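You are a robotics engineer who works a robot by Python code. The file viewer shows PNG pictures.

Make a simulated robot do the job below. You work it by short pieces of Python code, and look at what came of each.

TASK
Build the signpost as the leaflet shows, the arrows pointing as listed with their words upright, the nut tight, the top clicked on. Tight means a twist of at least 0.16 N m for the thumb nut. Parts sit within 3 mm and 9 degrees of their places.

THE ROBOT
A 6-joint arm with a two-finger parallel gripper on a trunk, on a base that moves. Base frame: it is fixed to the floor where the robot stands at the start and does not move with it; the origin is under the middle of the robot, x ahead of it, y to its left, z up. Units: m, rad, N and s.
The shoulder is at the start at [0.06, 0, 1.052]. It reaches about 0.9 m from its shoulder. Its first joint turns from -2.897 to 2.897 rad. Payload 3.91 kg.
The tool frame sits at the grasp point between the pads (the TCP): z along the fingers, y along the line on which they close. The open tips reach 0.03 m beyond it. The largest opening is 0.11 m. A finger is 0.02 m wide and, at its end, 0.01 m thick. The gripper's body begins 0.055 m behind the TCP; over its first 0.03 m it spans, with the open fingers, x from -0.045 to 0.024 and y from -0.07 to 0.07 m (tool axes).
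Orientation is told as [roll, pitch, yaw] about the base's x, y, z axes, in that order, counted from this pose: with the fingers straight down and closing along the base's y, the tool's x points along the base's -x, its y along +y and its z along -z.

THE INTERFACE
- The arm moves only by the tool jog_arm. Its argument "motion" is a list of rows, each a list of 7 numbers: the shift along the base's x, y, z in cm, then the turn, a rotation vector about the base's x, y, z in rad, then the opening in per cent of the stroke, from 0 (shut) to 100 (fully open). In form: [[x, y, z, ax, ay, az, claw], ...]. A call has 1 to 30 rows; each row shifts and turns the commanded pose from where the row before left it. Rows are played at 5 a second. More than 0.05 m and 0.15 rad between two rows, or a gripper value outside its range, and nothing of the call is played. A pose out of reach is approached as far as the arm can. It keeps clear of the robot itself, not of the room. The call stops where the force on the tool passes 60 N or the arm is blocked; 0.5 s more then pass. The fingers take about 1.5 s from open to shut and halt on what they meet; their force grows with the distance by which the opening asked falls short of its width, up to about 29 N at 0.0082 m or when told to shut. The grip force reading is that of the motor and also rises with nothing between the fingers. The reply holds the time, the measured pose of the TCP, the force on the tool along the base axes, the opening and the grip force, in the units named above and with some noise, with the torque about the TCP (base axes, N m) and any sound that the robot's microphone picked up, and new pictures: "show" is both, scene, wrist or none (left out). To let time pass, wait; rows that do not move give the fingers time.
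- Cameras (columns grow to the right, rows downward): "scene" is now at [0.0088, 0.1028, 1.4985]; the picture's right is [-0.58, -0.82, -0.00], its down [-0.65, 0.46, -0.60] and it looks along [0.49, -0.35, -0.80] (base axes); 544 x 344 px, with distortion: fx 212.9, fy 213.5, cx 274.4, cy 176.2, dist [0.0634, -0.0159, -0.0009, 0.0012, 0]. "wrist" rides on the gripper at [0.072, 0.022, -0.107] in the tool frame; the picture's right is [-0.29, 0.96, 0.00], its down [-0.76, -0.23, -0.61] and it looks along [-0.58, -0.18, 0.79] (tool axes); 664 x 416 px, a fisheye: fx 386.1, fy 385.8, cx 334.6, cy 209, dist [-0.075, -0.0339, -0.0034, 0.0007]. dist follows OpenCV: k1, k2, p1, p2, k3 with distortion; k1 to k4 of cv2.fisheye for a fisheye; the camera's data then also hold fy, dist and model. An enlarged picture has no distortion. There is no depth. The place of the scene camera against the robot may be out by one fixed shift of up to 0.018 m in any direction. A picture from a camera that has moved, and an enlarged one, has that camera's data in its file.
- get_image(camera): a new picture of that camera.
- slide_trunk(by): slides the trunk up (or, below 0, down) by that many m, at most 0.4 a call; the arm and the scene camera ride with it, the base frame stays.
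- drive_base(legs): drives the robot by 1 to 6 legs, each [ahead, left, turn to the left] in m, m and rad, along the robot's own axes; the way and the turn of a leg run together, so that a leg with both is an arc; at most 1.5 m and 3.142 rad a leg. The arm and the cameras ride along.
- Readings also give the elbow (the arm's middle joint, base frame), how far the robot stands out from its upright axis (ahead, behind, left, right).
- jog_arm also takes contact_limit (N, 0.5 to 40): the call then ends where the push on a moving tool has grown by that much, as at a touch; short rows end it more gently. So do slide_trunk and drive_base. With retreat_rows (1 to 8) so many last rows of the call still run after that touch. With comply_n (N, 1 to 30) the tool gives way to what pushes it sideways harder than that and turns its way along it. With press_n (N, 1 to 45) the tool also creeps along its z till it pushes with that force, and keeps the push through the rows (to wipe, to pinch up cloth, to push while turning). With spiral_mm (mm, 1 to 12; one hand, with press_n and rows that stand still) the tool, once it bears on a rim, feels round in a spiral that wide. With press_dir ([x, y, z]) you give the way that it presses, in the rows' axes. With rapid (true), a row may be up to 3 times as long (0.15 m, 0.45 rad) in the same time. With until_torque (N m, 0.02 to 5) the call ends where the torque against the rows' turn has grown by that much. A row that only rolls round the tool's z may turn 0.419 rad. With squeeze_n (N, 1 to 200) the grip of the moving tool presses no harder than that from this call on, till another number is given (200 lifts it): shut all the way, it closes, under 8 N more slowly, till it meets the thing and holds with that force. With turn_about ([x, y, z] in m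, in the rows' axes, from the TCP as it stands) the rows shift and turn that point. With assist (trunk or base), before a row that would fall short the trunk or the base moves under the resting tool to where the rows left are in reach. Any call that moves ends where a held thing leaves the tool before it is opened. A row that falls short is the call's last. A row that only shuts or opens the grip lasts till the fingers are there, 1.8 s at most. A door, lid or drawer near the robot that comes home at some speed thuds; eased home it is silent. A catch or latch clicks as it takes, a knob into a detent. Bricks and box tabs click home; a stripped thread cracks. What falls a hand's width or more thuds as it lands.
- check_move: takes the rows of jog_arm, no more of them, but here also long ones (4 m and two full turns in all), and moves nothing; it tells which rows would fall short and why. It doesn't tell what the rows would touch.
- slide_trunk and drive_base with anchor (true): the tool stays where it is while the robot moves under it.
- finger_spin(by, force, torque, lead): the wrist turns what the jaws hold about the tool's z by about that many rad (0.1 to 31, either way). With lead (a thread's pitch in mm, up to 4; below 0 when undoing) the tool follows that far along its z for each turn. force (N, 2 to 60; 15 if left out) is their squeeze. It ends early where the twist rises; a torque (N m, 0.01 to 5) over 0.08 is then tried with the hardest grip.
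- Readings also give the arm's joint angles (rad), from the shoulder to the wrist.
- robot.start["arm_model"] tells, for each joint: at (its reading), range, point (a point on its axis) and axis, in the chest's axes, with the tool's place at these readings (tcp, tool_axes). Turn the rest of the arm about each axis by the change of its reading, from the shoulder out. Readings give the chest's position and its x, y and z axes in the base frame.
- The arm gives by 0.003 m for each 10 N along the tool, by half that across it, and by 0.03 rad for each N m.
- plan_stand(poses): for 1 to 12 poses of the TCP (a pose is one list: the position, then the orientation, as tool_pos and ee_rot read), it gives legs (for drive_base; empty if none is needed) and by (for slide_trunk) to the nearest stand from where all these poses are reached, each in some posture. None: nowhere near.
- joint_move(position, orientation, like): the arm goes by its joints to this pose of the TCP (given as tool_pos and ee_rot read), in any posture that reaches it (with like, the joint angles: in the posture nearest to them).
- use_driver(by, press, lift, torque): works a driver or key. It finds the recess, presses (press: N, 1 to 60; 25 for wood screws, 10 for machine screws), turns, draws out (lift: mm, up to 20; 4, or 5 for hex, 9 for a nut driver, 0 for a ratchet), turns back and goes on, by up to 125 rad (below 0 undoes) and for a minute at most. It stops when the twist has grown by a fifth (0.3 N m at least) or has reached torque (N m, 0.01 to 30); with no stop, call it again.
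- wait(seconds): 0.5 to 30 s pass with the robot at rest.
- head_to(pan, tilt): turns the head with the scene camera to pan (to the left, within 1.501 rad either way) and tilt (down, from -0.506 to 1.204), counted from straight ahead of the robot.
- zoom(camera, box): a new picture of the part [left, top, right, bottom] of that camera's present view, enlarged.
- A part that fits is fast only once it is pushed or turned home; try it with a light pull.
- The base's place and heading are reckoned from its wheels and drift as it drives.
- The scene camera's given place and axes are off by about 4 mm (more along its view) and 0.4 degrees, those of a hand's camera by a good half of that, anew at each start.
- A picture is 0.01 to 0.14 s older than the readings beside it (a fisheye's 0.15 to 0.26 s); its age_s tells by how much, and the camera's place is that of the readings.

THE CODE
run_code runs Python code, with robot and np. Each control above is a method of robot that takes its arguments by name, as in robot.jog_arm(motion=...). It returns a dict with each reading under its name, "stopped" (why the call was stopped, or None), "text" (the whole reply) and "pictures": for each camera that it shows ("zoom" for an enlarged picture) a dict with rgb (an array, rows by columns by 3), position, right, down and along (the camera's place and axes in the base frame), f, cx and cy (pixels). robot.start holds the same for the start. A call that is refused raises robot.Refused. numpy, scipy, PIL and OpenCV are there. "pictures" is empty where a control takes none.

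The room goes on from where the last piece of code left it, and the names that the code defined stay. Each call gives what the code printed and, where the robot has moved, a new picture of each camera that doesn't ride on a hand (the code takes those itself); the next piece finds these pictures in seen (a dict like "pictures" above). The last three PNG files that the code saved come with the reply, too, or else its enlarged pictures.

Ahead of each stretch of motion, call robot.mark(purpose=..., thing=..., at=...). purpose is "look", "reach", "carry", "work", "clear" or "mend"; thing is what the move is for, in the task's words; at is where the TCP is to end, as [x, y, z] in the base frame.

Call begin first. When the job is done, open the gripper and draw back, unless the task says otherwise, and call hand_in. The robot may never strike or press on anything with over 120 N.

Request:
begin()

```text
The code runs in /workdir/runs/start0.
clock: 0.0
tool_pos: [-0.0858, -0.3789, 1.0348]
ee_rot: [0.001, 0.0, -0.002]
ft_force: [0.2, -0.4, -0.6]
moment: [0.01, 0.01, 0.02]
grip_width: 0.11
finger_force: 0.1
joint angles: [1.941, 0.387, 0.0, 1.588, 0.0, 1.166, -1.941]
elbow: [0.02, -0.102, 1.3994]
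trunk travel left (down, up): [-0.492, 0.098]
robot x, y, heading: [-0.0007, -0.0015, -0.003]
stands out: [0.296, 0.296, 0.296, 0.45]
chest position: [-0.0001, -0.0004, 1.0519]
chest axes: [[1.0, 0.0, 0.0006], [0.0, 1.0, 0.0004], [-0.0006, -0.0004, 1.0]]
head pan, tilt: [-0.616, 0.929]
at 0 s; pictures: scene
```

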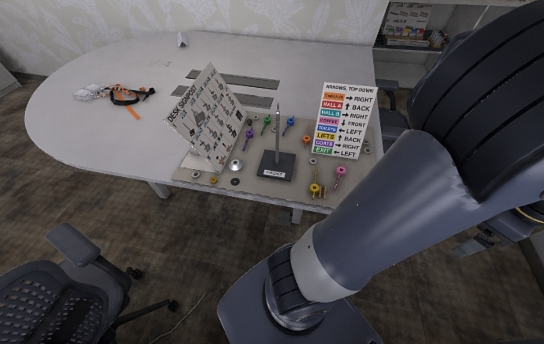

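```python
print(robot.start.keys())
print(robot.start.get('arm_model'))
print(robot.start['text'])
for k,v in robot.start['pictures'].items():
    print(k,{a:b for a,b in v.items() if a!='rgb'})
from PIL import Image
def sv(p,n):
    Image.fromarray(p['rgb']).save(n)
z=robot.zoom(camera='scene',box=[155,55,265,185]);sv(z['pictures']['zoom'],'a.png');print(z['text'])
z=robot.zoom(camera='scene',box=[295,75,385,165]);sv(z['pictures']['zoom'],'b.png')
z=robot.zoom(camera='scene',box=[165,95,385,215]);sv(z['pictures']['zoom'],'c.png')
print({a:b for a,b in z['pictures']['zoom'].items() if a!='rgb'}, z['pictures']['zoom']['rgb'].shape)
```

```text
dict_keys(['stopped', 'text', 'clock', 'tool_pos', 'ee_rot', 'ft_force', 'moment', 'grip_width', 'finger_force', 'joint angles', 'elbow', 'trunk travel left (down, up)', 'robot x, y, heading', 'stands out', 'chest position', 'chest axes', 'head pan, tilt', 'pictures', 'arm_model'])
{'at': [1.94028, 0.38729, 0.0, 1.58895, 0.0, 1.16536, -1.94028], 'range': [[-2.86234, 2.86234], [-1.46608, 2.05949], [0.0, 0.0], [0.03491, 2.6529], [-2.86234, 2.86234], [-2.00713, 2.00713], [-3.00197, 3.00197]], 'point': [[0.0605, 0.0003, -0.1655], [0.0606, 0.0004, 0.0001], [0.0458, -0.0381, 0.1013], [0.0212, -0.1018, 0.3486], [-0.0102, -0.1829, 0.2786], [-0.0861, -0.3787, 0.1886], [-0.0861, -0.3788, 0.1186]], 'axis': [[-0.0006, -0.0004, -1.0], [0.9325, -0.3611, -0.0004], [0.0, 0.0, 0.0], [0.9325, -0.3611, -0.0004], [-0.3321, -0.8571, -0.394], [0.9325, -0.3611, -0.0005], [-0.0007, -0.0004, -1.0]], 'slides': [False, False, False, False, False, False, False], 'tcp': [-0.0862, -0.3788, -0.0164], 'tool_axes': [[-1.0, 0.0, 0.0007], [0.0, 1.0, -0.0004], [-0.0007, -0.0004, -1.0]]}
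clock: 0.0
tool_pos: [-0.0858, -0.3789, 1.0348]
ee_rot: [0.001, 0.0, -0.002]
ft_force: [0.2, -0.4, -0.6]
moment: [0.01, 0.01, 0.02]
grip_width: 0.11
finger_force: 0.1
joint angles: [1.941, 0.387, 0.0, 1.588, 0.0, 1.166, -1.941]
elbow: [0.02, -0.102, 1.3994]
trunk travel left (down, up): [-0.492, 0.098]
robot x, y, heading: [-0.0007, -0.0015, -0.003]
stands out: [0.296, 0.296, 0.296, 0.45]
chest position: [-0.0001, -0.0004, 1.0519]
chest axes: [[1.0, 0.0, 0.0006], [0.0, 1.0, 0.0004], [-0.0006, -0.0004, 1.0]]
head pan, tilt: [-0.616, 0.929]
scene {'position': array([0.0088, 0.1028, 1.4985]), 'right': array([-5.786e-01, -8.156e-01, -6.000e-04]), 'down': array([-0.6526,  0.4633, -0.5996]), 'along': array([ 0.4893, -0.3465, -0.8003]), 'f': 212.9, 'cx': 274.4, 'cy': 176.2, 'fy': 213.5, 'dist': array([ 0.0634, -0.0159, -0.0009,  0.0012,  0.    ]), 'model': 'radial', 'age_s': 0.024}
wrist {'position': array([-0.1584, -0.3592,  1.1408]), 'right': array([0.2903, 0.957 , 0.0026]), 'down': array([ 0.7595, -0.232 ,  0.6078]), 'along': array([ 0.5822, -0.1744, -0.7941]), 'f': 386.1, 'cx': 334.6, 'cy': 209.0, 'fy': 385.8, 'dist': array([-0.075 , -0.0339, -0.0034,  0.0007]), 'model': 'fisheye', 'age_s': 0.23}
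2.71 times; it has an f, cx and cy of its own
{'position': array([0.0088, 0.1028, 1.4985]), 'right': array([-5.786e-01, -8.156e-01, -6.000e-04]), 'down': array([-0.6526,  0.4633, -0.5996]), 'along': array([ 0.4893, -0.3465, -0.8003]), 'f': 534.9, 'cx': 271.0, 'cy': 224.9, 'age_s': 0.024} (346, 544, 3)
at 0 s; pictures: a.png, b.png, c.png
```

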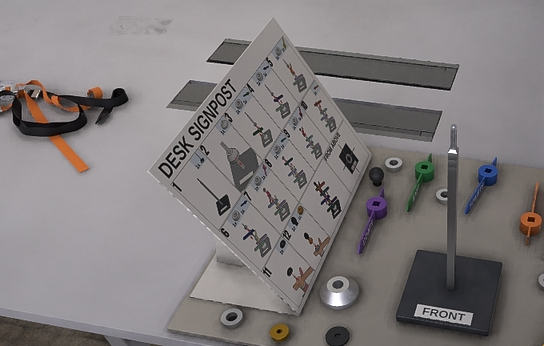

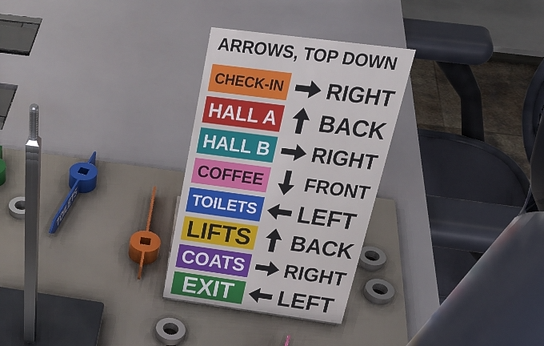

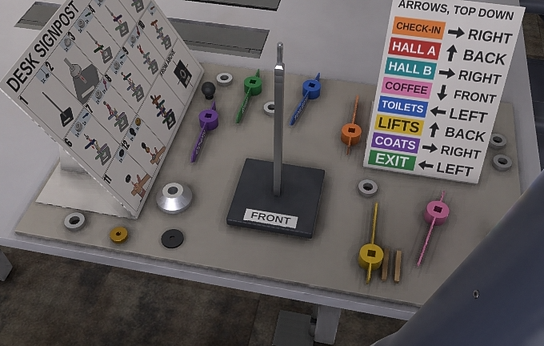

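```python
z=robot.zoom(camera='scene',box=[165,60,250,175]);sv(z['pictures']['zoom'],'a.png');print(z['text'],z['pictures']['zoom']['rgb'].shape)
w=robot.get_image(camera='wrist');sv(w['pictures']['wrist'],'b.png')
z=robot.zoom(camera='scene',box=[165,90,235,135]);sv(z['pictures']['zoom'],'c.png');print(z['text'])
```

```text
3.07 times; it has an f, cx and cy of its own (346, 544, 3)
7.76 times; it has an f, cx and cy of its own
at 0 s; pictures: a.png, b.png, c.png
```

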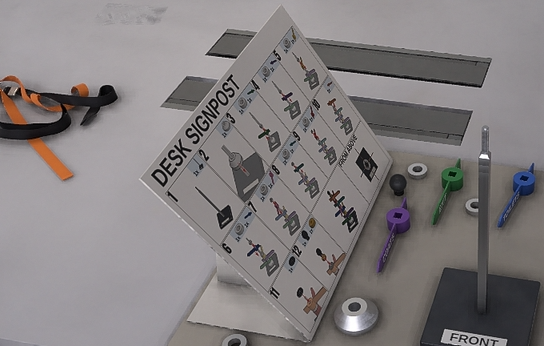

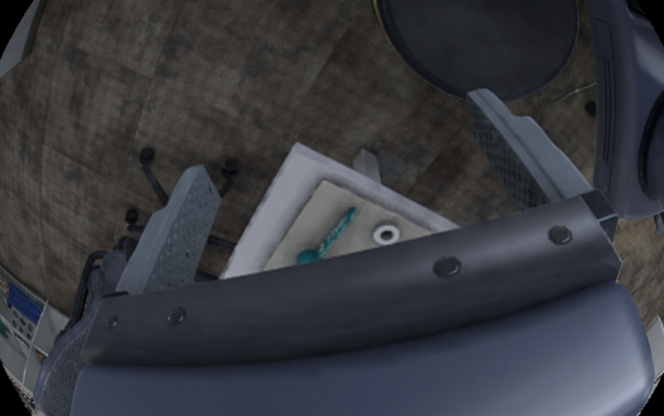

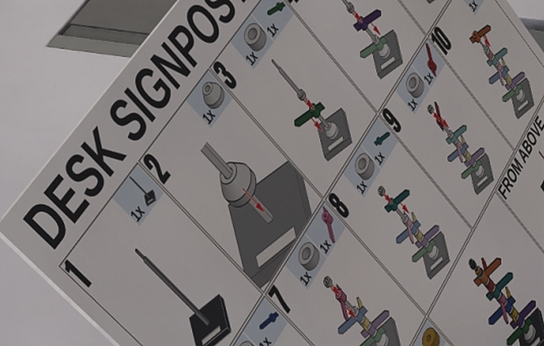

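```python
import cv2
def mosaic(cam, box, tw, th, F):
    # returns undistorted image with focal F covering box; 
    tiles=[]
    xs=np.arange(box[0],box[2],tw*0.85); ys=np.arange(box[1],box[3],th*0.85)
    for y in ys:
        for x in xs:
            z=robot.zoom(camera=cam,box=[float(x),float(y),float(x+tw),float(y+th)])['pictures']['zoom']
            tiles.append(z)
    ext=[]
    for z in tiles:
        h,w=z['rgb'].shape[:2]
        ext.append([(0-z['cx'])/z['f'],(0-z['cy'])/z['f'],(w-z['cx'])/z['f'],(h-z['cy'])/z['f']])
    ext=np.array(ext); x0,y0=ext[:,0].min(),ext[:,1].min(); x1,y1=ext[:,2].max(),ext[:,3].max()
    W,H=int((x1-x0)*F),int((y1-y0)*F)
    acc=np.zeros((H,W,3));ws=np.zeros((H,W,1))
    for z in tiles:
        s=F/z['f']
        M=np.array([[s,0,-z['cx']*s-x0*F],[0,s,-z['cy']*s-y0*F]])
        h,w=z['rgb'].shape[:2]
        wt=np.minimum.outer(np.minimum(np.arange(h),np.arange(h)[::-1]),np.minimum(np.arange(w),np.arange(w)[::-1])).astype(np.float32)
        im=cv2.warpAffine(z['rgb'],M,(W,H),flags=cv2.INTER_CUBIC,borderMode=cv2.BORDER_REPLICATE); wt=cv2.warpAffine(wt,M,(W,H))[...,None]
        acc+=im*wt;ws+=wt
    out=dict(tiles[0]); out['rgb']=(acc/np.maximum(ws,1e-6)).clip(0,255).astype(np.uint8); out['f']=F;out['cx']=-x0*F;out['cy']=-y0*F
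    return out
m0=mosaic('scene',[160,55,385,205],80,50,1400)
print(m0['rgb'].shape,m0['cx'],m0['cy']); sv(m0,'a.png')
```

```text
(1158, 1825, 3) 741.5893232165841 786.3972602739726
at 0 s; pictures: a.png
```

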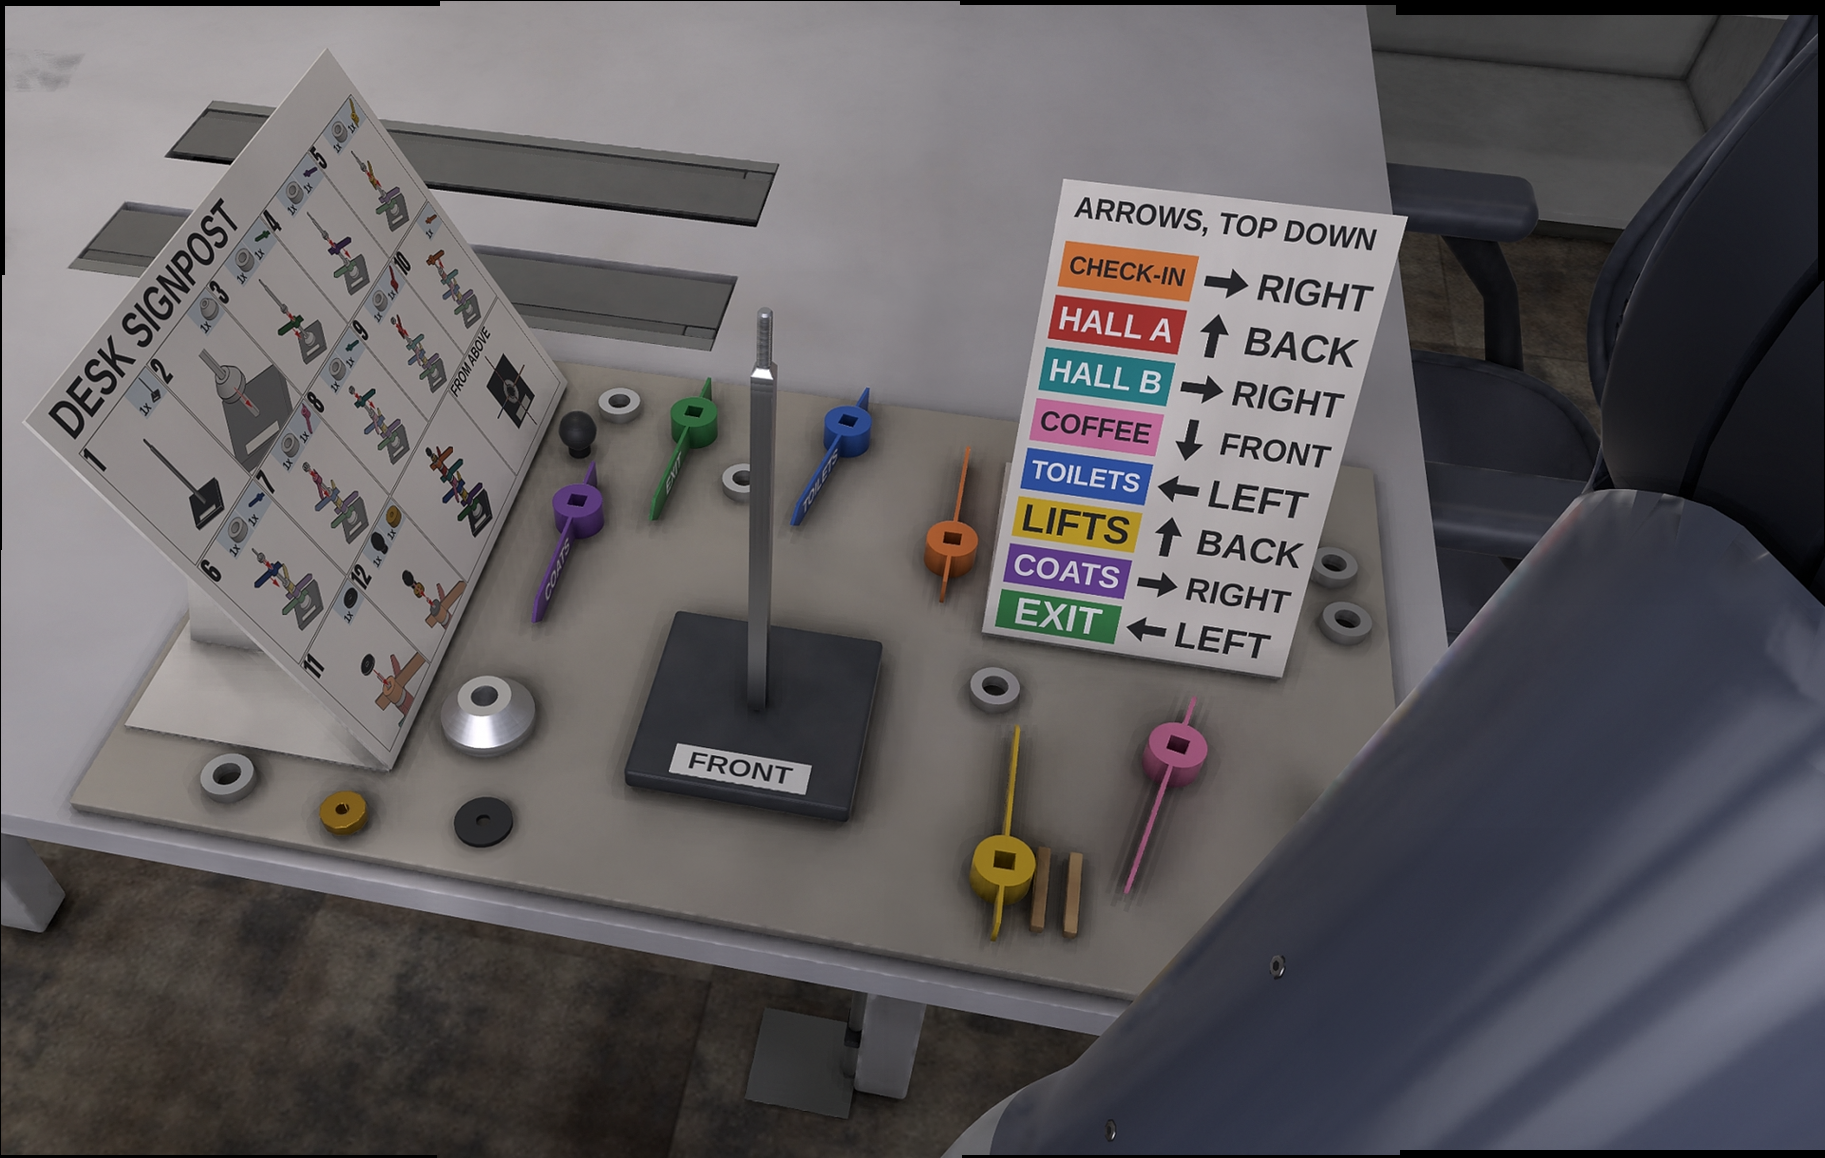

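```python
m1=mosaic('scene',[160,58,252,178],56,36,2200)
print(m1['rgb'].shape)
def conv(p,a,b): 
    p=np.array(p,float); return np.stack([(p[...,0]-a['cx'])/a['f']*b['f']+b['cx'],(p[...,1]-a['cy'])/a['f']*b['f']+b['cy']],-1)
src=conv([[24,422],[328,48],[568,385],[391,767]],m0,m1).astype(np.float32)
W,H=2000,1500
M=cv2.getPerspectiveTransform(src,np.float32([[0,0],[W,0],[W,H],[0,H]]))
lf=cv2.warpPerspective(m1['rgb'],M,(W,H),flags=cv2.INTER_CUBIC)
Image.fromarray(lf).save('a.png')
```

```text
(1295, 1066, 3)
at 0 s; pictures: a.png
```

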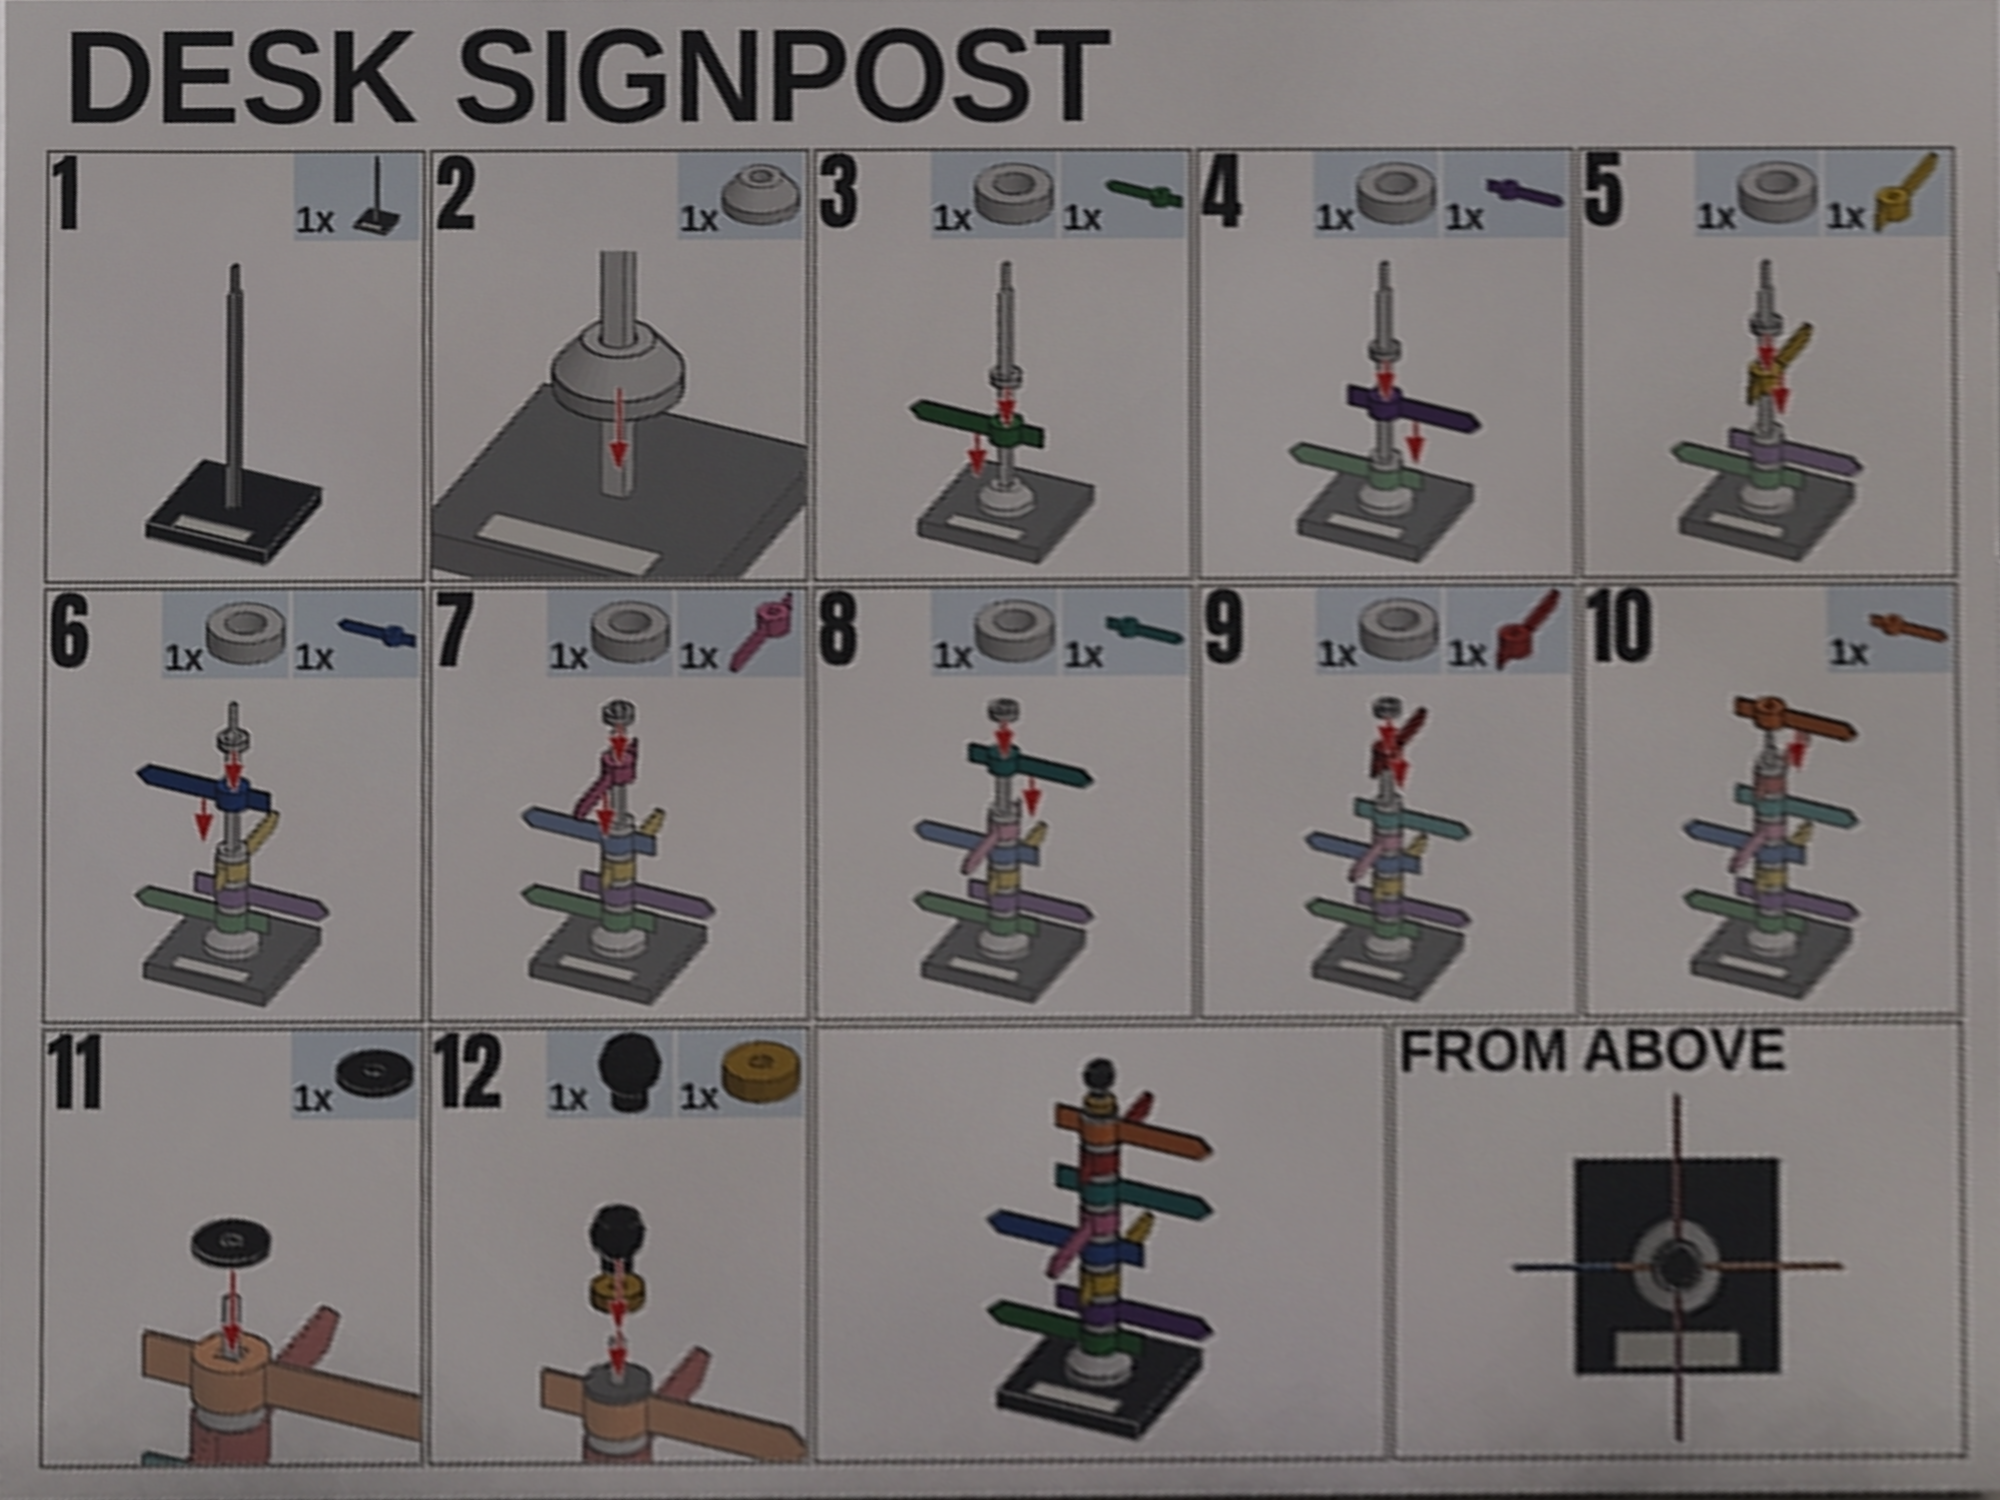

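```python
w0=robot.zoom(camera='wrist',box=[220,125,480,288])['pictures']['zoom'];print({a:b for a,b in w0.items() if a!='rgb'},w0['rgb'].shape)
Image.fromarray(w0['rgb']).resize((w0['rgb'].shape[1]*2,w0['rgb'].shape[0]*2),Image.BICUBIC).save('a.png')
def crop(p,box,s,n=None):
    im=Image.fromarray(p['rgb'] if isinstance(p,dict) else p).crop(box); im=im.resize((int(im.width*s),int(im.height*s)),Image.BICUBIC)
    if n: im.save(n)
    return im
m2=mosaic('scene',[295,125,355,203],40,26,2800);sv(m2,'b.png')
m3=mosaic('scene',[240,108,300,155],40,26,2800);sv(m3,'c.png')
```

```text
{'position': array([-0.1584, -0.3592,  1.1408]), 'right': array([0.2903, 0.957 , 0.0026]), 'down': array([ 0.7595, -0.232 ,  0.6078]), 'along': array([ 0.5822, -0.1744, -0.7941]), 'f': 916.3, 'cx': 288.5, 'cy': 338.6, 'age_s': 0.23} (664, 664, 3)
at 0 s; pictures: a.png, b.png, c.png
```

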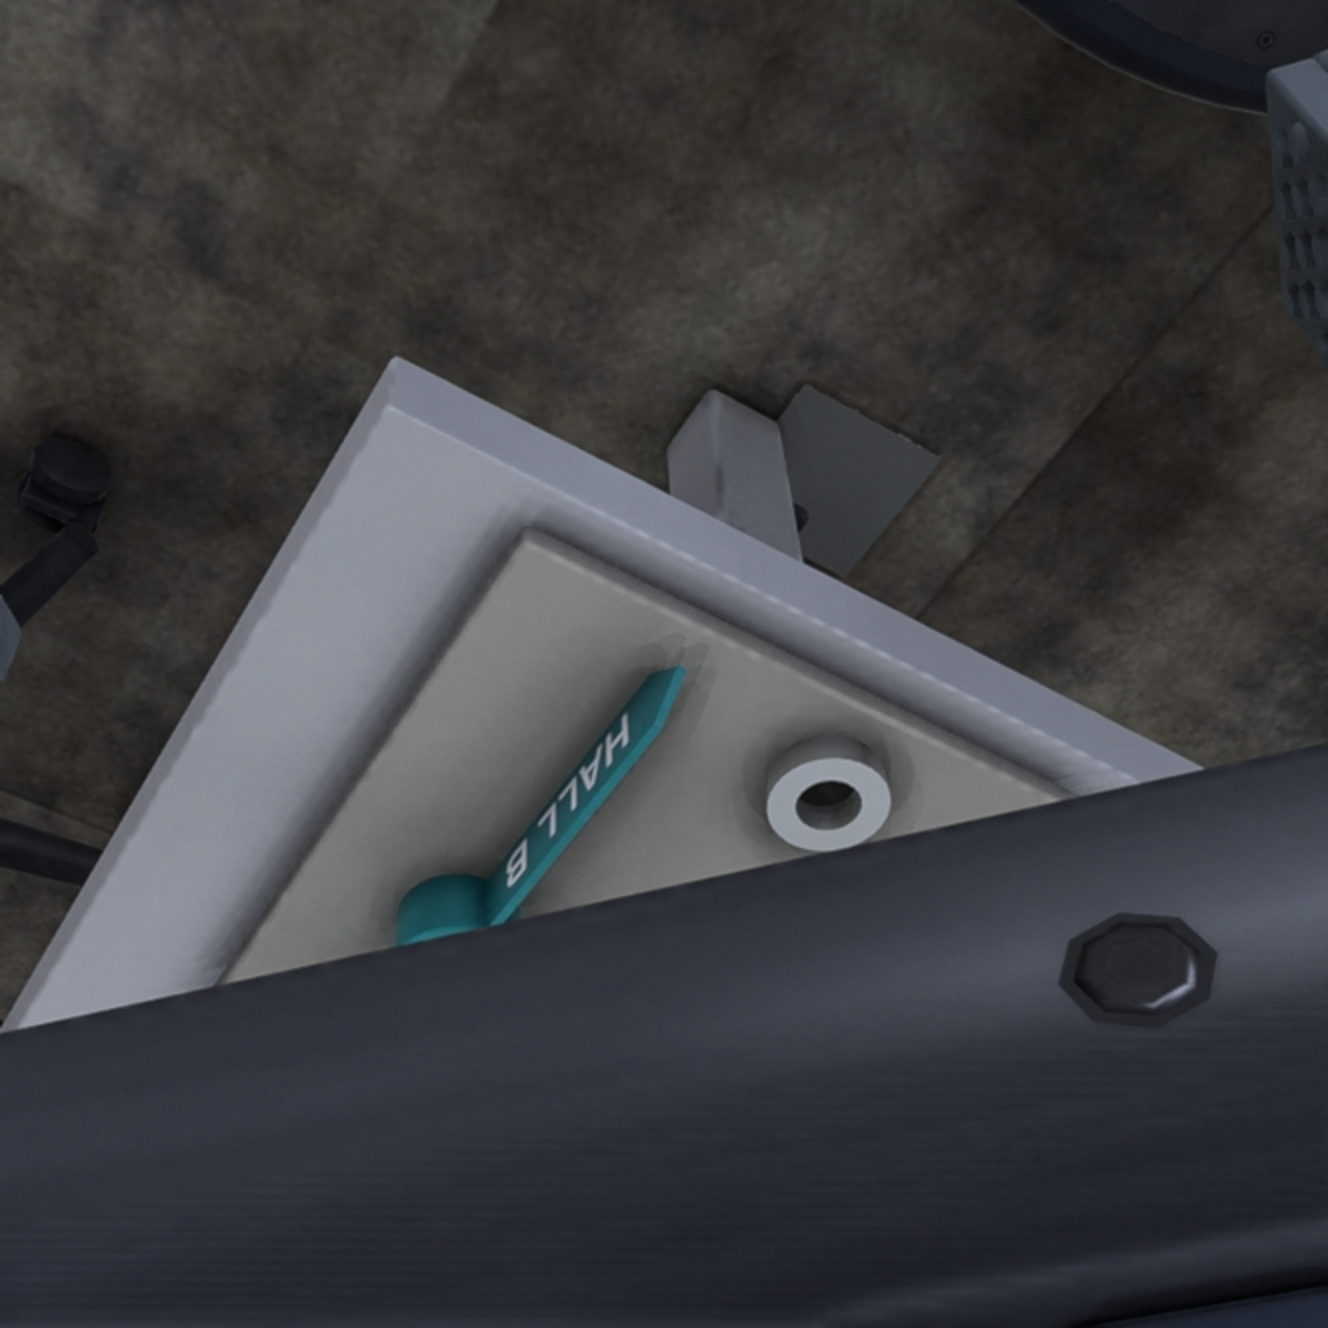

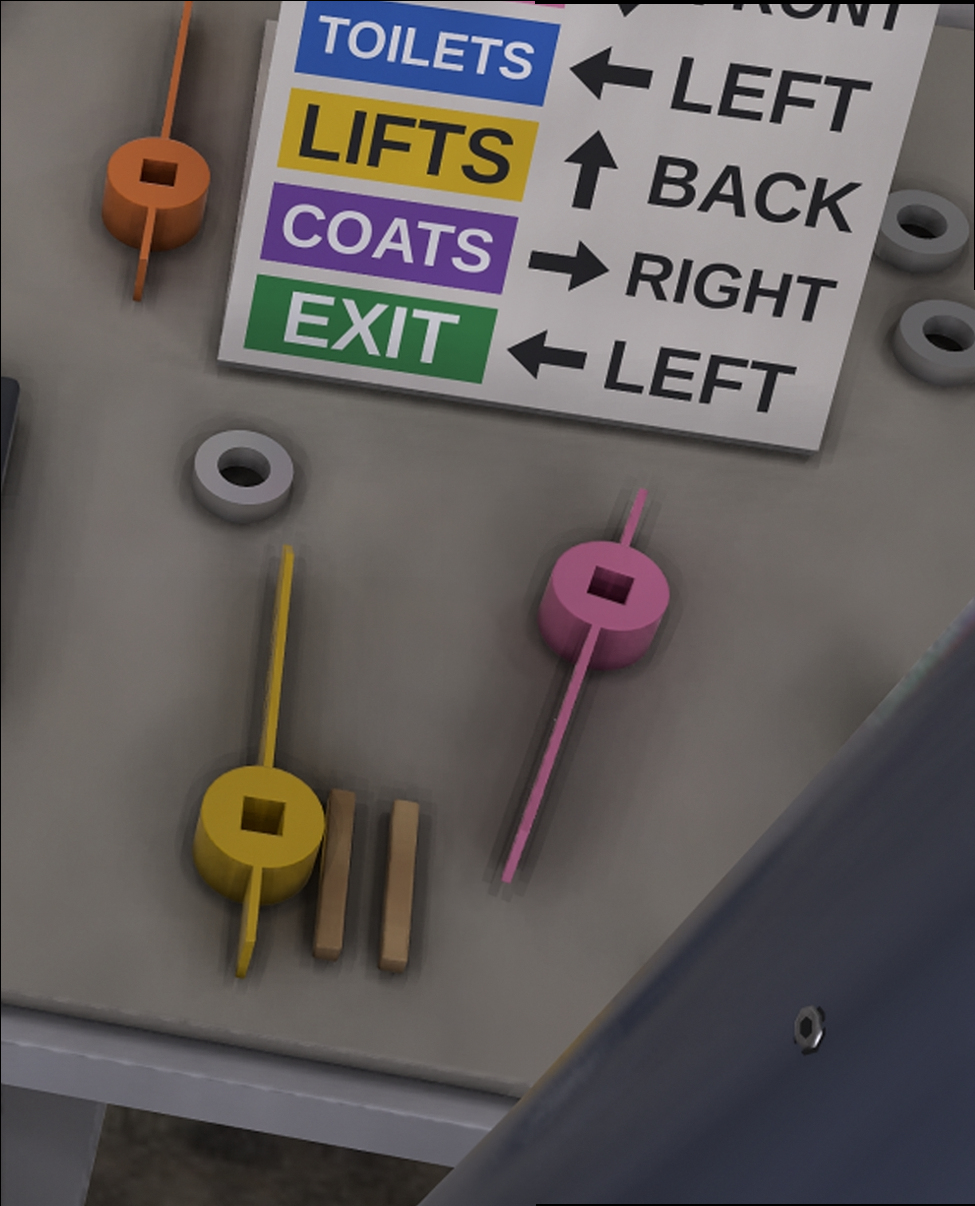

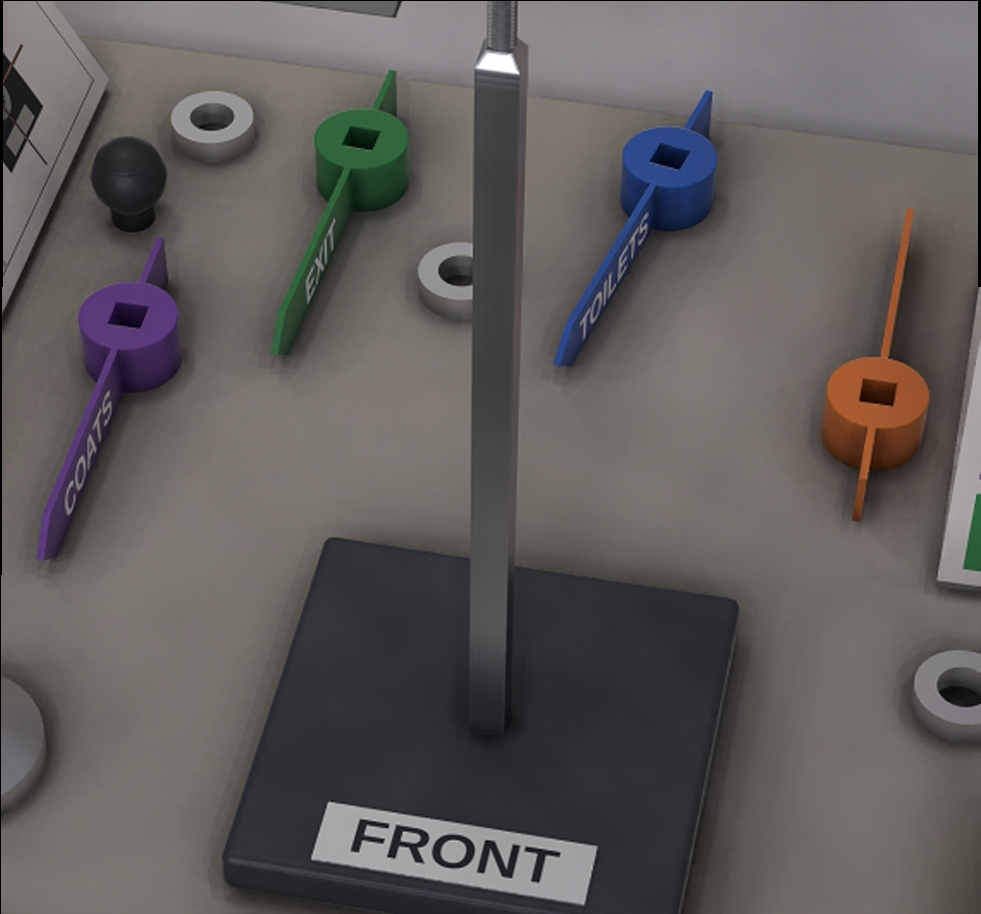

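```python
def ray(p,u,v):
    d=p['along']+p['right']*(u-p['cx'])/p['f']+p['down']*(v-p['cy'])/p['f']
    return d/np.linalg.norm(d)
def onz(p,u,v,z):
    d=ray(p,u,v); return p['position']+d*(z-p['position'][2])/d[2]
def proj(p,X):
    q=np.atleast_2d(X)-p['position']; a=q@p['along']
    return np.stack([p['cx']+p['f']*(q@p['right'])/a,p['cy']+p['f']*(q@p['down'])/a],-1).squeeze()
def plane(p,a,b):
    n=np.cross(ray(p,*a),ray(p,*b));n/=np.linalg.norm(n);return n,n@p['position']
n1,d1=plane(m0,(74,803),(1135,993)); n2,d2=plane(w0,(530/2,540/2),(1050/2,800/2))
L=np.cross(n1,n2);L/=np.linalg.norm(L);print('dir',L,np.degrees(np.arctan2(L[1],L[0])))
for z in (0.70,0.72,0.74,0.76,0.78,0.8):
    a=onz(w0,265,270,z); b=onz(w0,525,400,z); c=onz(m0,74,803,z); d=onz(m0,1135,993,z)
    e=(d-c)/np.linalg.norm(d-c); nn=np.array([-e[1],e[0],0])
    print(z,a,b,c,d,(a-c)@nn,(b-c)@nn,np.degrees(np.arctan2(e[1],e[0])))
```

```text
dir [-0.79217094 -0.30687508  0.52753472] -158.8243831746122
0.7 [ 0.11347762 -0.45452095  0.7       ] [ 0.25623392 -0.32578498  0.7       ] [0.75817191 0.15020081 0.7       ] [ 0.21575846 -0.35289788  0.7       ] 0.004953102737662546 0.0076462000903847385 -137.1534981171162
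0.72 [ 0.10114198 -0.45019605  0.72      ] [ 0.23742112 -0.32730109  0.72      ] [0.73940242 0.14901356 0.72      ] [ 0.21057478 -0.34148404  0.72      ] 0.005286962191680814 0.007857868194461 -137.1534981171162
0.74 [ 0.08880633 -0.44587114  0.74      ] [ 0.21860833 -0.3288172   0.74      ] [0.72063293 0.14782632 0.74      ] [ 0.2053911  -0.33007019  0.74      ] 0.005620821645699034 0.008069536298537265 -137.1534981171162
0.76 [ 0.07647069 -0.44154623  0.76      ] [ 0.19979554 -0.33033331  0.76      ] [0.70186344 0.14663907 0.76      ] [ 0.20020742 -0.31865634  0.76      ] 0.005954681099717333 0.00828120440261354 -137.1534981171162
0.78 [ 0.06413504 -0.43722133  0.78      ] [ 0.18098275 -0.33184941  0.78      ] [0.68309395 0.14545182 0.78      ] [ 0.19502374 -0.30724249  0.78      ] 0.006288540553735658 0.008492872506689857 -137.1534981171162
0.8 [ 0.05179939 -0.43289642  0.8       ] [ 0.16216996 -0.33336552  0.8       ] [0.66432446 0.14426458 0.8       ] [ 0.18984006 -0.29582864  0.8       ] 0.006622400007754046 0.008704540610766184 -137.1534981171162
at 0 s; pictures: none, as the robot has not moved
```

```python
for z in (0.70,0.72,0.74,0.76,0.78,0.8):
    a=onz(w0,265,270,z); b=onz(w0,113,492,z); c=onz(m0,1371,468,z); d=onz(m0,1395,705,z)
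    e=np.array([np.cos(np.radians(-47.15)),np.sin(np.radians(-47.15)),0]); nn=np.array([-e[1],e[0],0])
    a2=onz(w0,195,203,z); c2=onz(m0,1367,10,z); d2=onz(m0,1446,640,z)
    print(z,[round(float(q@nn),4) for q in (a,b,c,d)],[round(float(q@nn),4) for q in (a2,c2,d2)])
```

```text
0.7 [-0.2259, -0.2271, -0.2601, -0.2618] [-0.2801, -0.3051, -0.3049]
0.72 [-0.232, -0.2331, -0.2516, -0.2533] [-0.2838, -0.2956, -0.2954]
0.74 [-0.2381, -0.2392, -0.2432, -0.2449] [-0.2874, -0.286, -0.2858]
0.76 [-0.2442, -0.2452, -0.2348, -0.2364] [-0.2911, -0.2765, -0.2763]
0.78 [-0.2503, -0.2513, -0.2264, -0.2279] [-0.2947, -0.2669, -0.2667]
0.8 [-0.2564, -0.2573, -0.2179, -0.2195] [-0.2984, -0.2573, -0.2572]
at 0 s; pictures: none, as the robot has not moved
```

```python
ZM=0.746
th=np.radians(-47.15); U=np.array([np.cos(th),np.sin(th),0]); V=np.array([-np.sin(th),np.cos(th),0])
def uv(X): return np.round([X@U,X@V,X[2]],4)
pts={'post foot':(757,706,0.015),'base FL':(627,770,.015),'base FR':(849,808,.015),'base BL':(677,612,.015),'base BR':(882,642,.015),
'cone':(485,696,.02),'nut':(342,808,.008),'washer':(483,820,.003),'ball':(577,431,.022),
's1':(620,401,.008),'s2':(743,479,.008),'s3':(227,774,.008),'s4':(995,686,.008),'s5':(1335,563,.008),'s6':(1346,620,.008),
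'purple':(577,500,.02),'purple tip':(537,618,.01),'purple tail':(594,463,.02),'green':(694,411,.02),'green tip':(654,516,.01),'blue':(848,421,.02),'blue tip':(795,522,.01),
'orange':(953,538,.02),'orange tip':(968,449,.01),'yellow':(1004,860,.02),'yellow tip':(1017,727,.01),'pink':(1178,744,.02),'pink tip':(1128,890,.01),
'stick1a':(1044,848,.008),'stick1b':(1037,928,.008),'stick2a':(1076,854,.008),'stick2b':(1070,932,.008),
'leaf bl':(391,767,0),'leaf br':(568,385,0),'list bl':(983,633,0),'list br':(1282,677,0),'matFL':(74,803,0),'matBR':(1371,468,0)}
for k,(u,v,h) in pts.items():
    X=onz(m0,u,v,ZM+h); print(k,np.round(X,4),uv(X))
P0=onz(m0,757,706,ZM+.015)
def height_on(p,u,v,P):
    d=ray(p,u,v); t=((P-p['position'])[:2]@d[:2])/(d[:2]@d[:2]); return p['position']+t*d
print('top',height_on(m0,765,310,P0),'shoulder',height_on(m0,764,366,P0),height_on(m0,763,376,P0))
print('teal',uv(onz(w0,228,480,ZM+.02)),uv(onz(w0,340,335,ZM+.01)),'s7',uv(onz(w0,414,402,ZM+.008)))
for k,a,b,h in [('hub',(925,538),(978,540),.02),('hole',(942,537),(962,539),.02),('spacer',(970,686),(1020,688),.008),('sp hole',(982,686),(1008,687),.008),('cone',(442,712),(536,715),.006),('conetop',(461,695),(510,697),.02),('conehole',(472,695),(497,696),.02),('nut',(320,808),(366,809),.008),('washer',(455,820),(513,821),.003),('ball',(559,431),(596,431),.022),('post',(748,704),(766,706),.015)]:
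    print(k,np.linalg.norm(onz(m0,*a,ZM+h)-onz(m0,*b,ZM+h)))
# sign tops
for k,top,bot in [('leaf l',(24,422),(391,767)),('leaf r',(328,48),(568,385))]:
    B=onz(m0,*bot,ZM); d=ray(m0,*top); t=((B-m0['position'])@U)/(d@U); print(k,uv(m0['position']+t*d))
for k,top,bot in [('list l',(1064,180),(983,633)),('list r',(1408,217),(1282,677))]:
    B=onz(m0,*bot,ZM); d=ray(m0,*top); t=((B-m0['position'])@V)/(d@V); print(k,uv(m0['position']+t*d))
```

```text
post foot [ 0.5099 -0.2651  0.761 ] [0.5412 0.1935 0.761 ]
base FL [ 0.5149 -0.1623  0.761 ] [0.4692 0.2671 0.761 ]
base FR [ 0.4049 -0.2633  0.761 ] [0.4684 0.1178 0.761 ]
base BL [ 0.6159 -0.2698  0.761 ] [0.6167 0.268  0.761 ]
base BR [ 0.5067 -0.3726  0.761 ] [0.6178 0.1181 0.761 ]
cone [ 0.622  -0.1155  0.766 ] [0.5077 0.3775 0.766 ]
nut [0.6015 0.0048 0.754 ] [0.4056 0.4442 0.754 ]
washer [ 0.5429 -0.0672  0.749 ] [0.4185 0.3524 0.749 ]
ball [ 0.8238 -0.3123  0.768 ] [0.7892 0.3916 0.768 ]
s1 [ 0.8518 -0.3698  0.754 ] [0.8504 0.373  0.754 ]
s2 [ 0.7125 -0.3972  0.754 ] [0.7758 0.2522 0.754 ]
s3 [0.6718 0.0552 0.754 ] [0.4164 0.53   0.754 ]
s4 [ 0.4328 -0.4156  0.754 ] [0.599  0.0347 0.754 ]
s5 [ 0.3766 -0.7064  0.754 ] [ 0.774  -0.2043  0.754 ]
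s6 [ 0.3325 -0.6666  0.754 ] [ 0.7148 -0.2096  0.754 ]
purple [ 0.7556 -0.2706  0.766 ] [0.7123 0.37   0.766 ]
purple tip [ 0.6741 -0.1858  0.756 ] [0.5947 0.3678 0.756 ]
purple tail [ 0.7848 -0.304   0.766 ] [0.7566 0.3686 0.766 ]
green [ 0.7922 -0.4046  0.766 ] [0.8354 0.3056 0.766 ]
green tip [ 0.7156 -0.3148  0.756 ] [0.7175 0.3105 0.756 ]
blue [ 0.7092 -0.4995  0.766 ] [0.8485 0.1802 0.766 ]
blue tip [ 0.6469 -0.3998  0.756 ] [0.7331 0.2023 0.756 ]
orange [ 0.5552 -0.4797  0.766 ] [0.7293 0.0808 0.766 ]
orange tip [ 0.6348 -0.5652  0.756 ] [0.8461 0.0811 0.756 ]
yellow [ 0.3139 -0.3154  0.766 ] [0.4448 0.0156 0.766 ]
yellow tip [ 0.3951 -0.4017  0.756 ] [0.5632 0.0164 0.756 ]
pink [ 0.3166 -0.4728  0.766 ] [ 0.5619 -0.0895  0.766 ]
pink tip [ 0.256  -0.3694  0.756 ] [ 0.445  -0.0635  0.756 ]
stick1a [ 0.311  -0.3495  0.754 ] [ 0.4677 -0.0097  0.754 ]
stick1b [ 0.2692 -0.3051  0.754 ] [ 0.4068 -0.0101  0.754 ]
stick2a [ 0.2957 -0.363   0.754 ] [ 0.4672 -0.0301  0.754 ]
stick2b [ 0.2553 -0.3197  0.754 ] [ 0.408  -0.0302  0.754 ]
leaf bl [ 0.6201 -0.0385  0.746 ] [0.4499 0.4284 0.746 ]
leaf br [ 0.9048 -0.3502  0.746 ] [0.8721 0.4252 0.746 ]
list bl [ 0.481  -0.4481  0.746 ] [0.6557 0.0479 0.746 ]
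list br [ 0.3253 -0.5936  0.746 ] [ 0.6564 -0.1653  0.746 ]
matFL [0.715  0.1475 0.746 ] [0.3781 0.6245 0.746 ]
matBR [ 0.4366 -0.8246  0.746 ] [ 0.9014 -0.2407  0.746 ]
top [ 0.50903807 -0.26633419  1.07341449] shoulder [ 0.50909374 -0.2662591   1.03946084] [ 0.50936415 -0.26589371  1.03311713]
teal [ 0.5104 -0.1931  0.766 ] [ 0.3937 -0.1888  0.756 ] s7 [ 0.4141 -0.1267  0.754 ]
hub 0.03979256739152587
hole 0.015039610950571849
spacer 0.03492964800521544
sp hole 0.018170597268639264
cone 0.06553952277753212
conetop 0.033919842199969095
conehole 0.017308355151692906
nut 0.03037113324137258
washer 0.03821131566124382
ball 0.02979546268680786
post 0.012506676094665008
leaf l [0.4499 0.5816 1.011 ]
leaf r [0.8721 0.5757 1.0137]
list l [0.8083 0.0479 1.0109]
list r [ 0.8071 -0.1653  1.0119]
at 0 s; pictures: none, as the robot has not moved
```

```python
a=robot.zoom(camera='wrist',box=[350,0,664,260])['pictures']['zoom'];crop(a,(0,0,a['rgb'].shape[1],a['rgb'].shape[0]),1.5,'a.png');wa=a
m4=mosaic('scene',[100,150,430,340],170,108,640);sv(m4,'b.png');print(m4['cx'],m4['cy'],m4['rgb'].shape)
print({k:v for k,v in a.items() if k in('f','cx','cy')},a['rgb'].shape)
for k,(u,v) in {'leg a':(858,1090),'leg b':(906,1098),'leg2 a':(0,925),'leg2 b':(45,932),'leg2c':(64,897)}.items(): print(k,uv(onz(m0,u,v,0)))
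print('wrist leg',uv(onz(w0,356,195,0)),uv(onz(w0,390,210,0)),uv(onz(w0,334,221,0)))
print(robot.plan_stand(poses=[[0.8518,-0.3698,0.78,0,0,-0.82],[0.3766,-0.7064,0.78,0,0,-0.82],[0.51,-0.265,1.12,0,0,-0.82],[0.6718,0.0552,0.78,0,0,-0.82],[0.3139,-0.3154,0.78,0,0,-0.82]])['text'])
```

```text
Traceback (most recent call last):
  File "code9", line 3, in <module>
    m4=mosaic('scene',[100,150,430,340],170,108,640);sv(m4,'b.png');print(m4['cx'],m4['cy'],m4['rgb'].shape)
  File "code3", line 9, in mosaic
    z=robot.zoom(camera=cam,box=[float(x),float(y),float(x+tw),float(y+th)])['pictures']['zoom']
      ~~~~~~~~~~^^^^^^^^^^^^^^^^^^^^^^^^^^^^^^^^^^^^^^^^^^^^^^^^^^^^^^^^^^^^
Refused: 559.0 is not a number from 0 to 544
at 0 s; pictures: a.png
```

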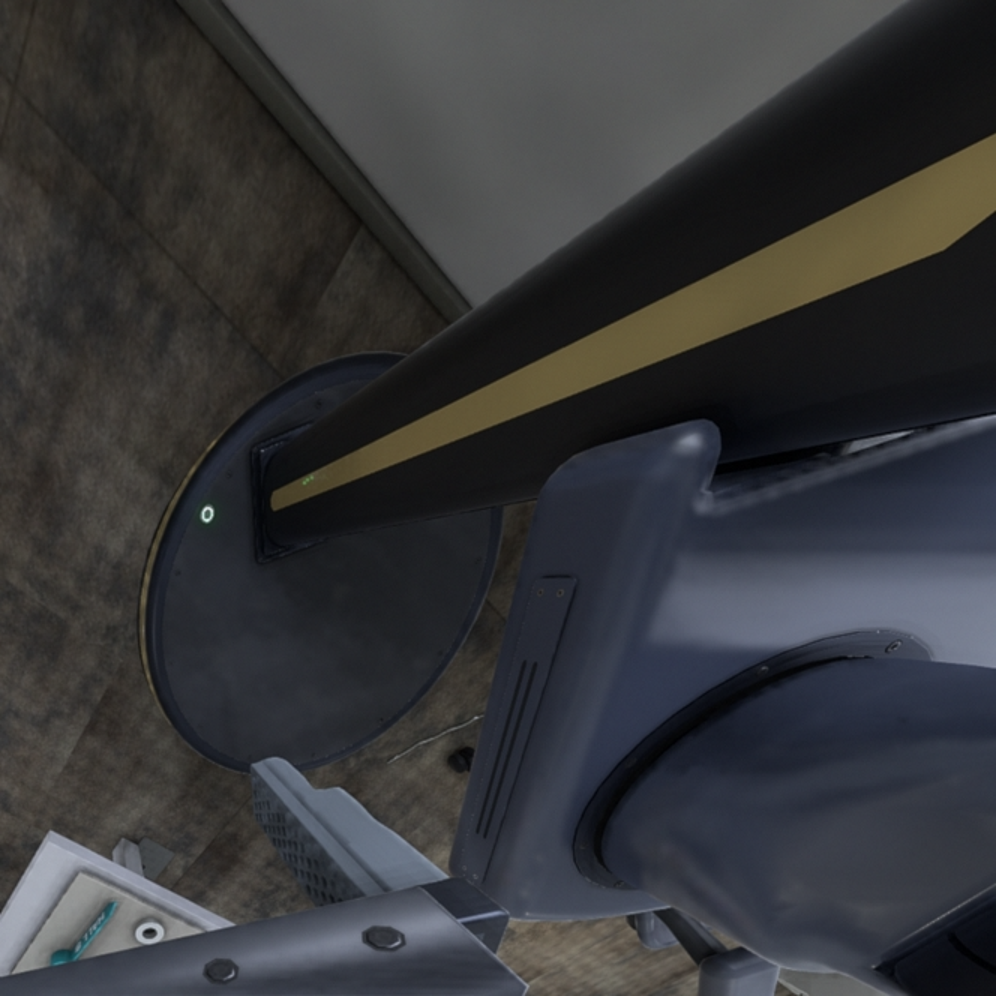

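```python
def mosaic(cam, box, tw, th, F):
    Wc,Hc=(544,344) if cam=='scene' else (664,416)
    nx=max(1,int(np.ceil((box[2]-box[0]-tw)/(tw*0.85)))+1); ny=max(1,int(np.ceil((box[3]-box[1]-th)/(th*0.85)))+1)
    xs=np.linspace(box[0],max(box[0],box[2]-tw),nx); ys=np.linspace(box[1],max(box[1],box[3]-th),ny)
    tiles=[robot.zoom(camera=cam,box=[float(max(0,x)),float(max(0,y)),float(min(Wc,x+tw)),float(min(Hc,y+th))])['pictures']['zoom'] for y in ys for x in xs]
    ext=np.array([[(0-z['cx'])/z['f'],(0-z['cy'])/z['f'],(z['rgb'].shape[1]-z['cx'])/z['f'],(z['rgb'].shape[0]-z['cy'])/z['f']] for z in tiles])
    x0,y0=ext[:,0].min(),ext[:,1].min(); x1,y1=ext[:,2].max(),ext[:,3].max()
    W,H=int((x1-x0)*F),int((y1-y0)*F)
    acc=np.zeros((H,W,3),np.float32);ws=np.zeros((H,W,1),np.float32)
    for z in tiles:
        s=F/z['f']
        M=np.array([[s,0,-z['cx']*s-x0*F],[0,s,-z['cy']*s-y0*F]])
        h,w=z['rgb'].shape[:2]
        wt=np.minimum.outer(np.minimum(np.arange(h),np.arange(h)[::-1]),np.minimum(np.arange(w),np.arange(w)[::-1])).astype(np.float32)
        im=cv2.warpAffine(z['rgb'],M,(W,H),flags=cv2.INTER_CUBIC,borderMode=cv2.BORDER_REPLICATE); wt=cv2.warpAffine(wt,M,(W,H))[...,None]
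        acc+=im*wt;ws+=wt
    out=dict(tiles[0]); out['rgb']=(acc/np.maximum(ws,1e-6)).clip(0,255).astype(np.uint8); out['f']=F;out['cx']=-x0*F;out['cy']=-y0*F
    return out
m4=mosaic('scene',[0,0,544,344],170,108,640);sv(m4,'b.png');print(m4['cx'],m4['cy'],m4['rgb'].shape)
for k,(u,v) in {'leg a':(858,1090),'leg b':(906,1098),'leg2 a':(0,925),'leg2 b':(45,932),'leg2c':(64,897)}.items(): print(k,uv(onz(m0,u,v,0)))
print('wrist leg',uv(onz(w0,356,195,0)),uv(onz(w0,390,210,0)),uv(onz(w0,334,221,0)))
print(robot.plan_stand(poses=[[0.8518,-0.3698,0.78,0,0,-0.82],[0.3766,-0.7064,0.78,0,0,-0.82],[0.51,-0.265,1.12,0,0,-0.82],[0.6718,0.0552,0.78,0,0,-0.82],[0.3139,-0.3154,0.78,0,0,-0.82]])['text'])
```

```text
794.625322997416 509.8398169336384 (1000, 1572, 3)
leg a [0.6295 0.0864 0.    ]
leg b [0.6309 0.031  0.    ]
leg2 a [0.6297 1.1669 0.    ]
leg2 b [0.6319 1.107  0.    ]
leg2c [0.6839 1.109  0.    ]
wrist leg [0.642  0.0364 0.    ] [0.6378 0.091  0.    ] [0.6929 0.0319 0.    ]
legs: [[0.3, -0.075, 0.0]]
by: 0.0
at 0 s; pictures: scene, b.png
```

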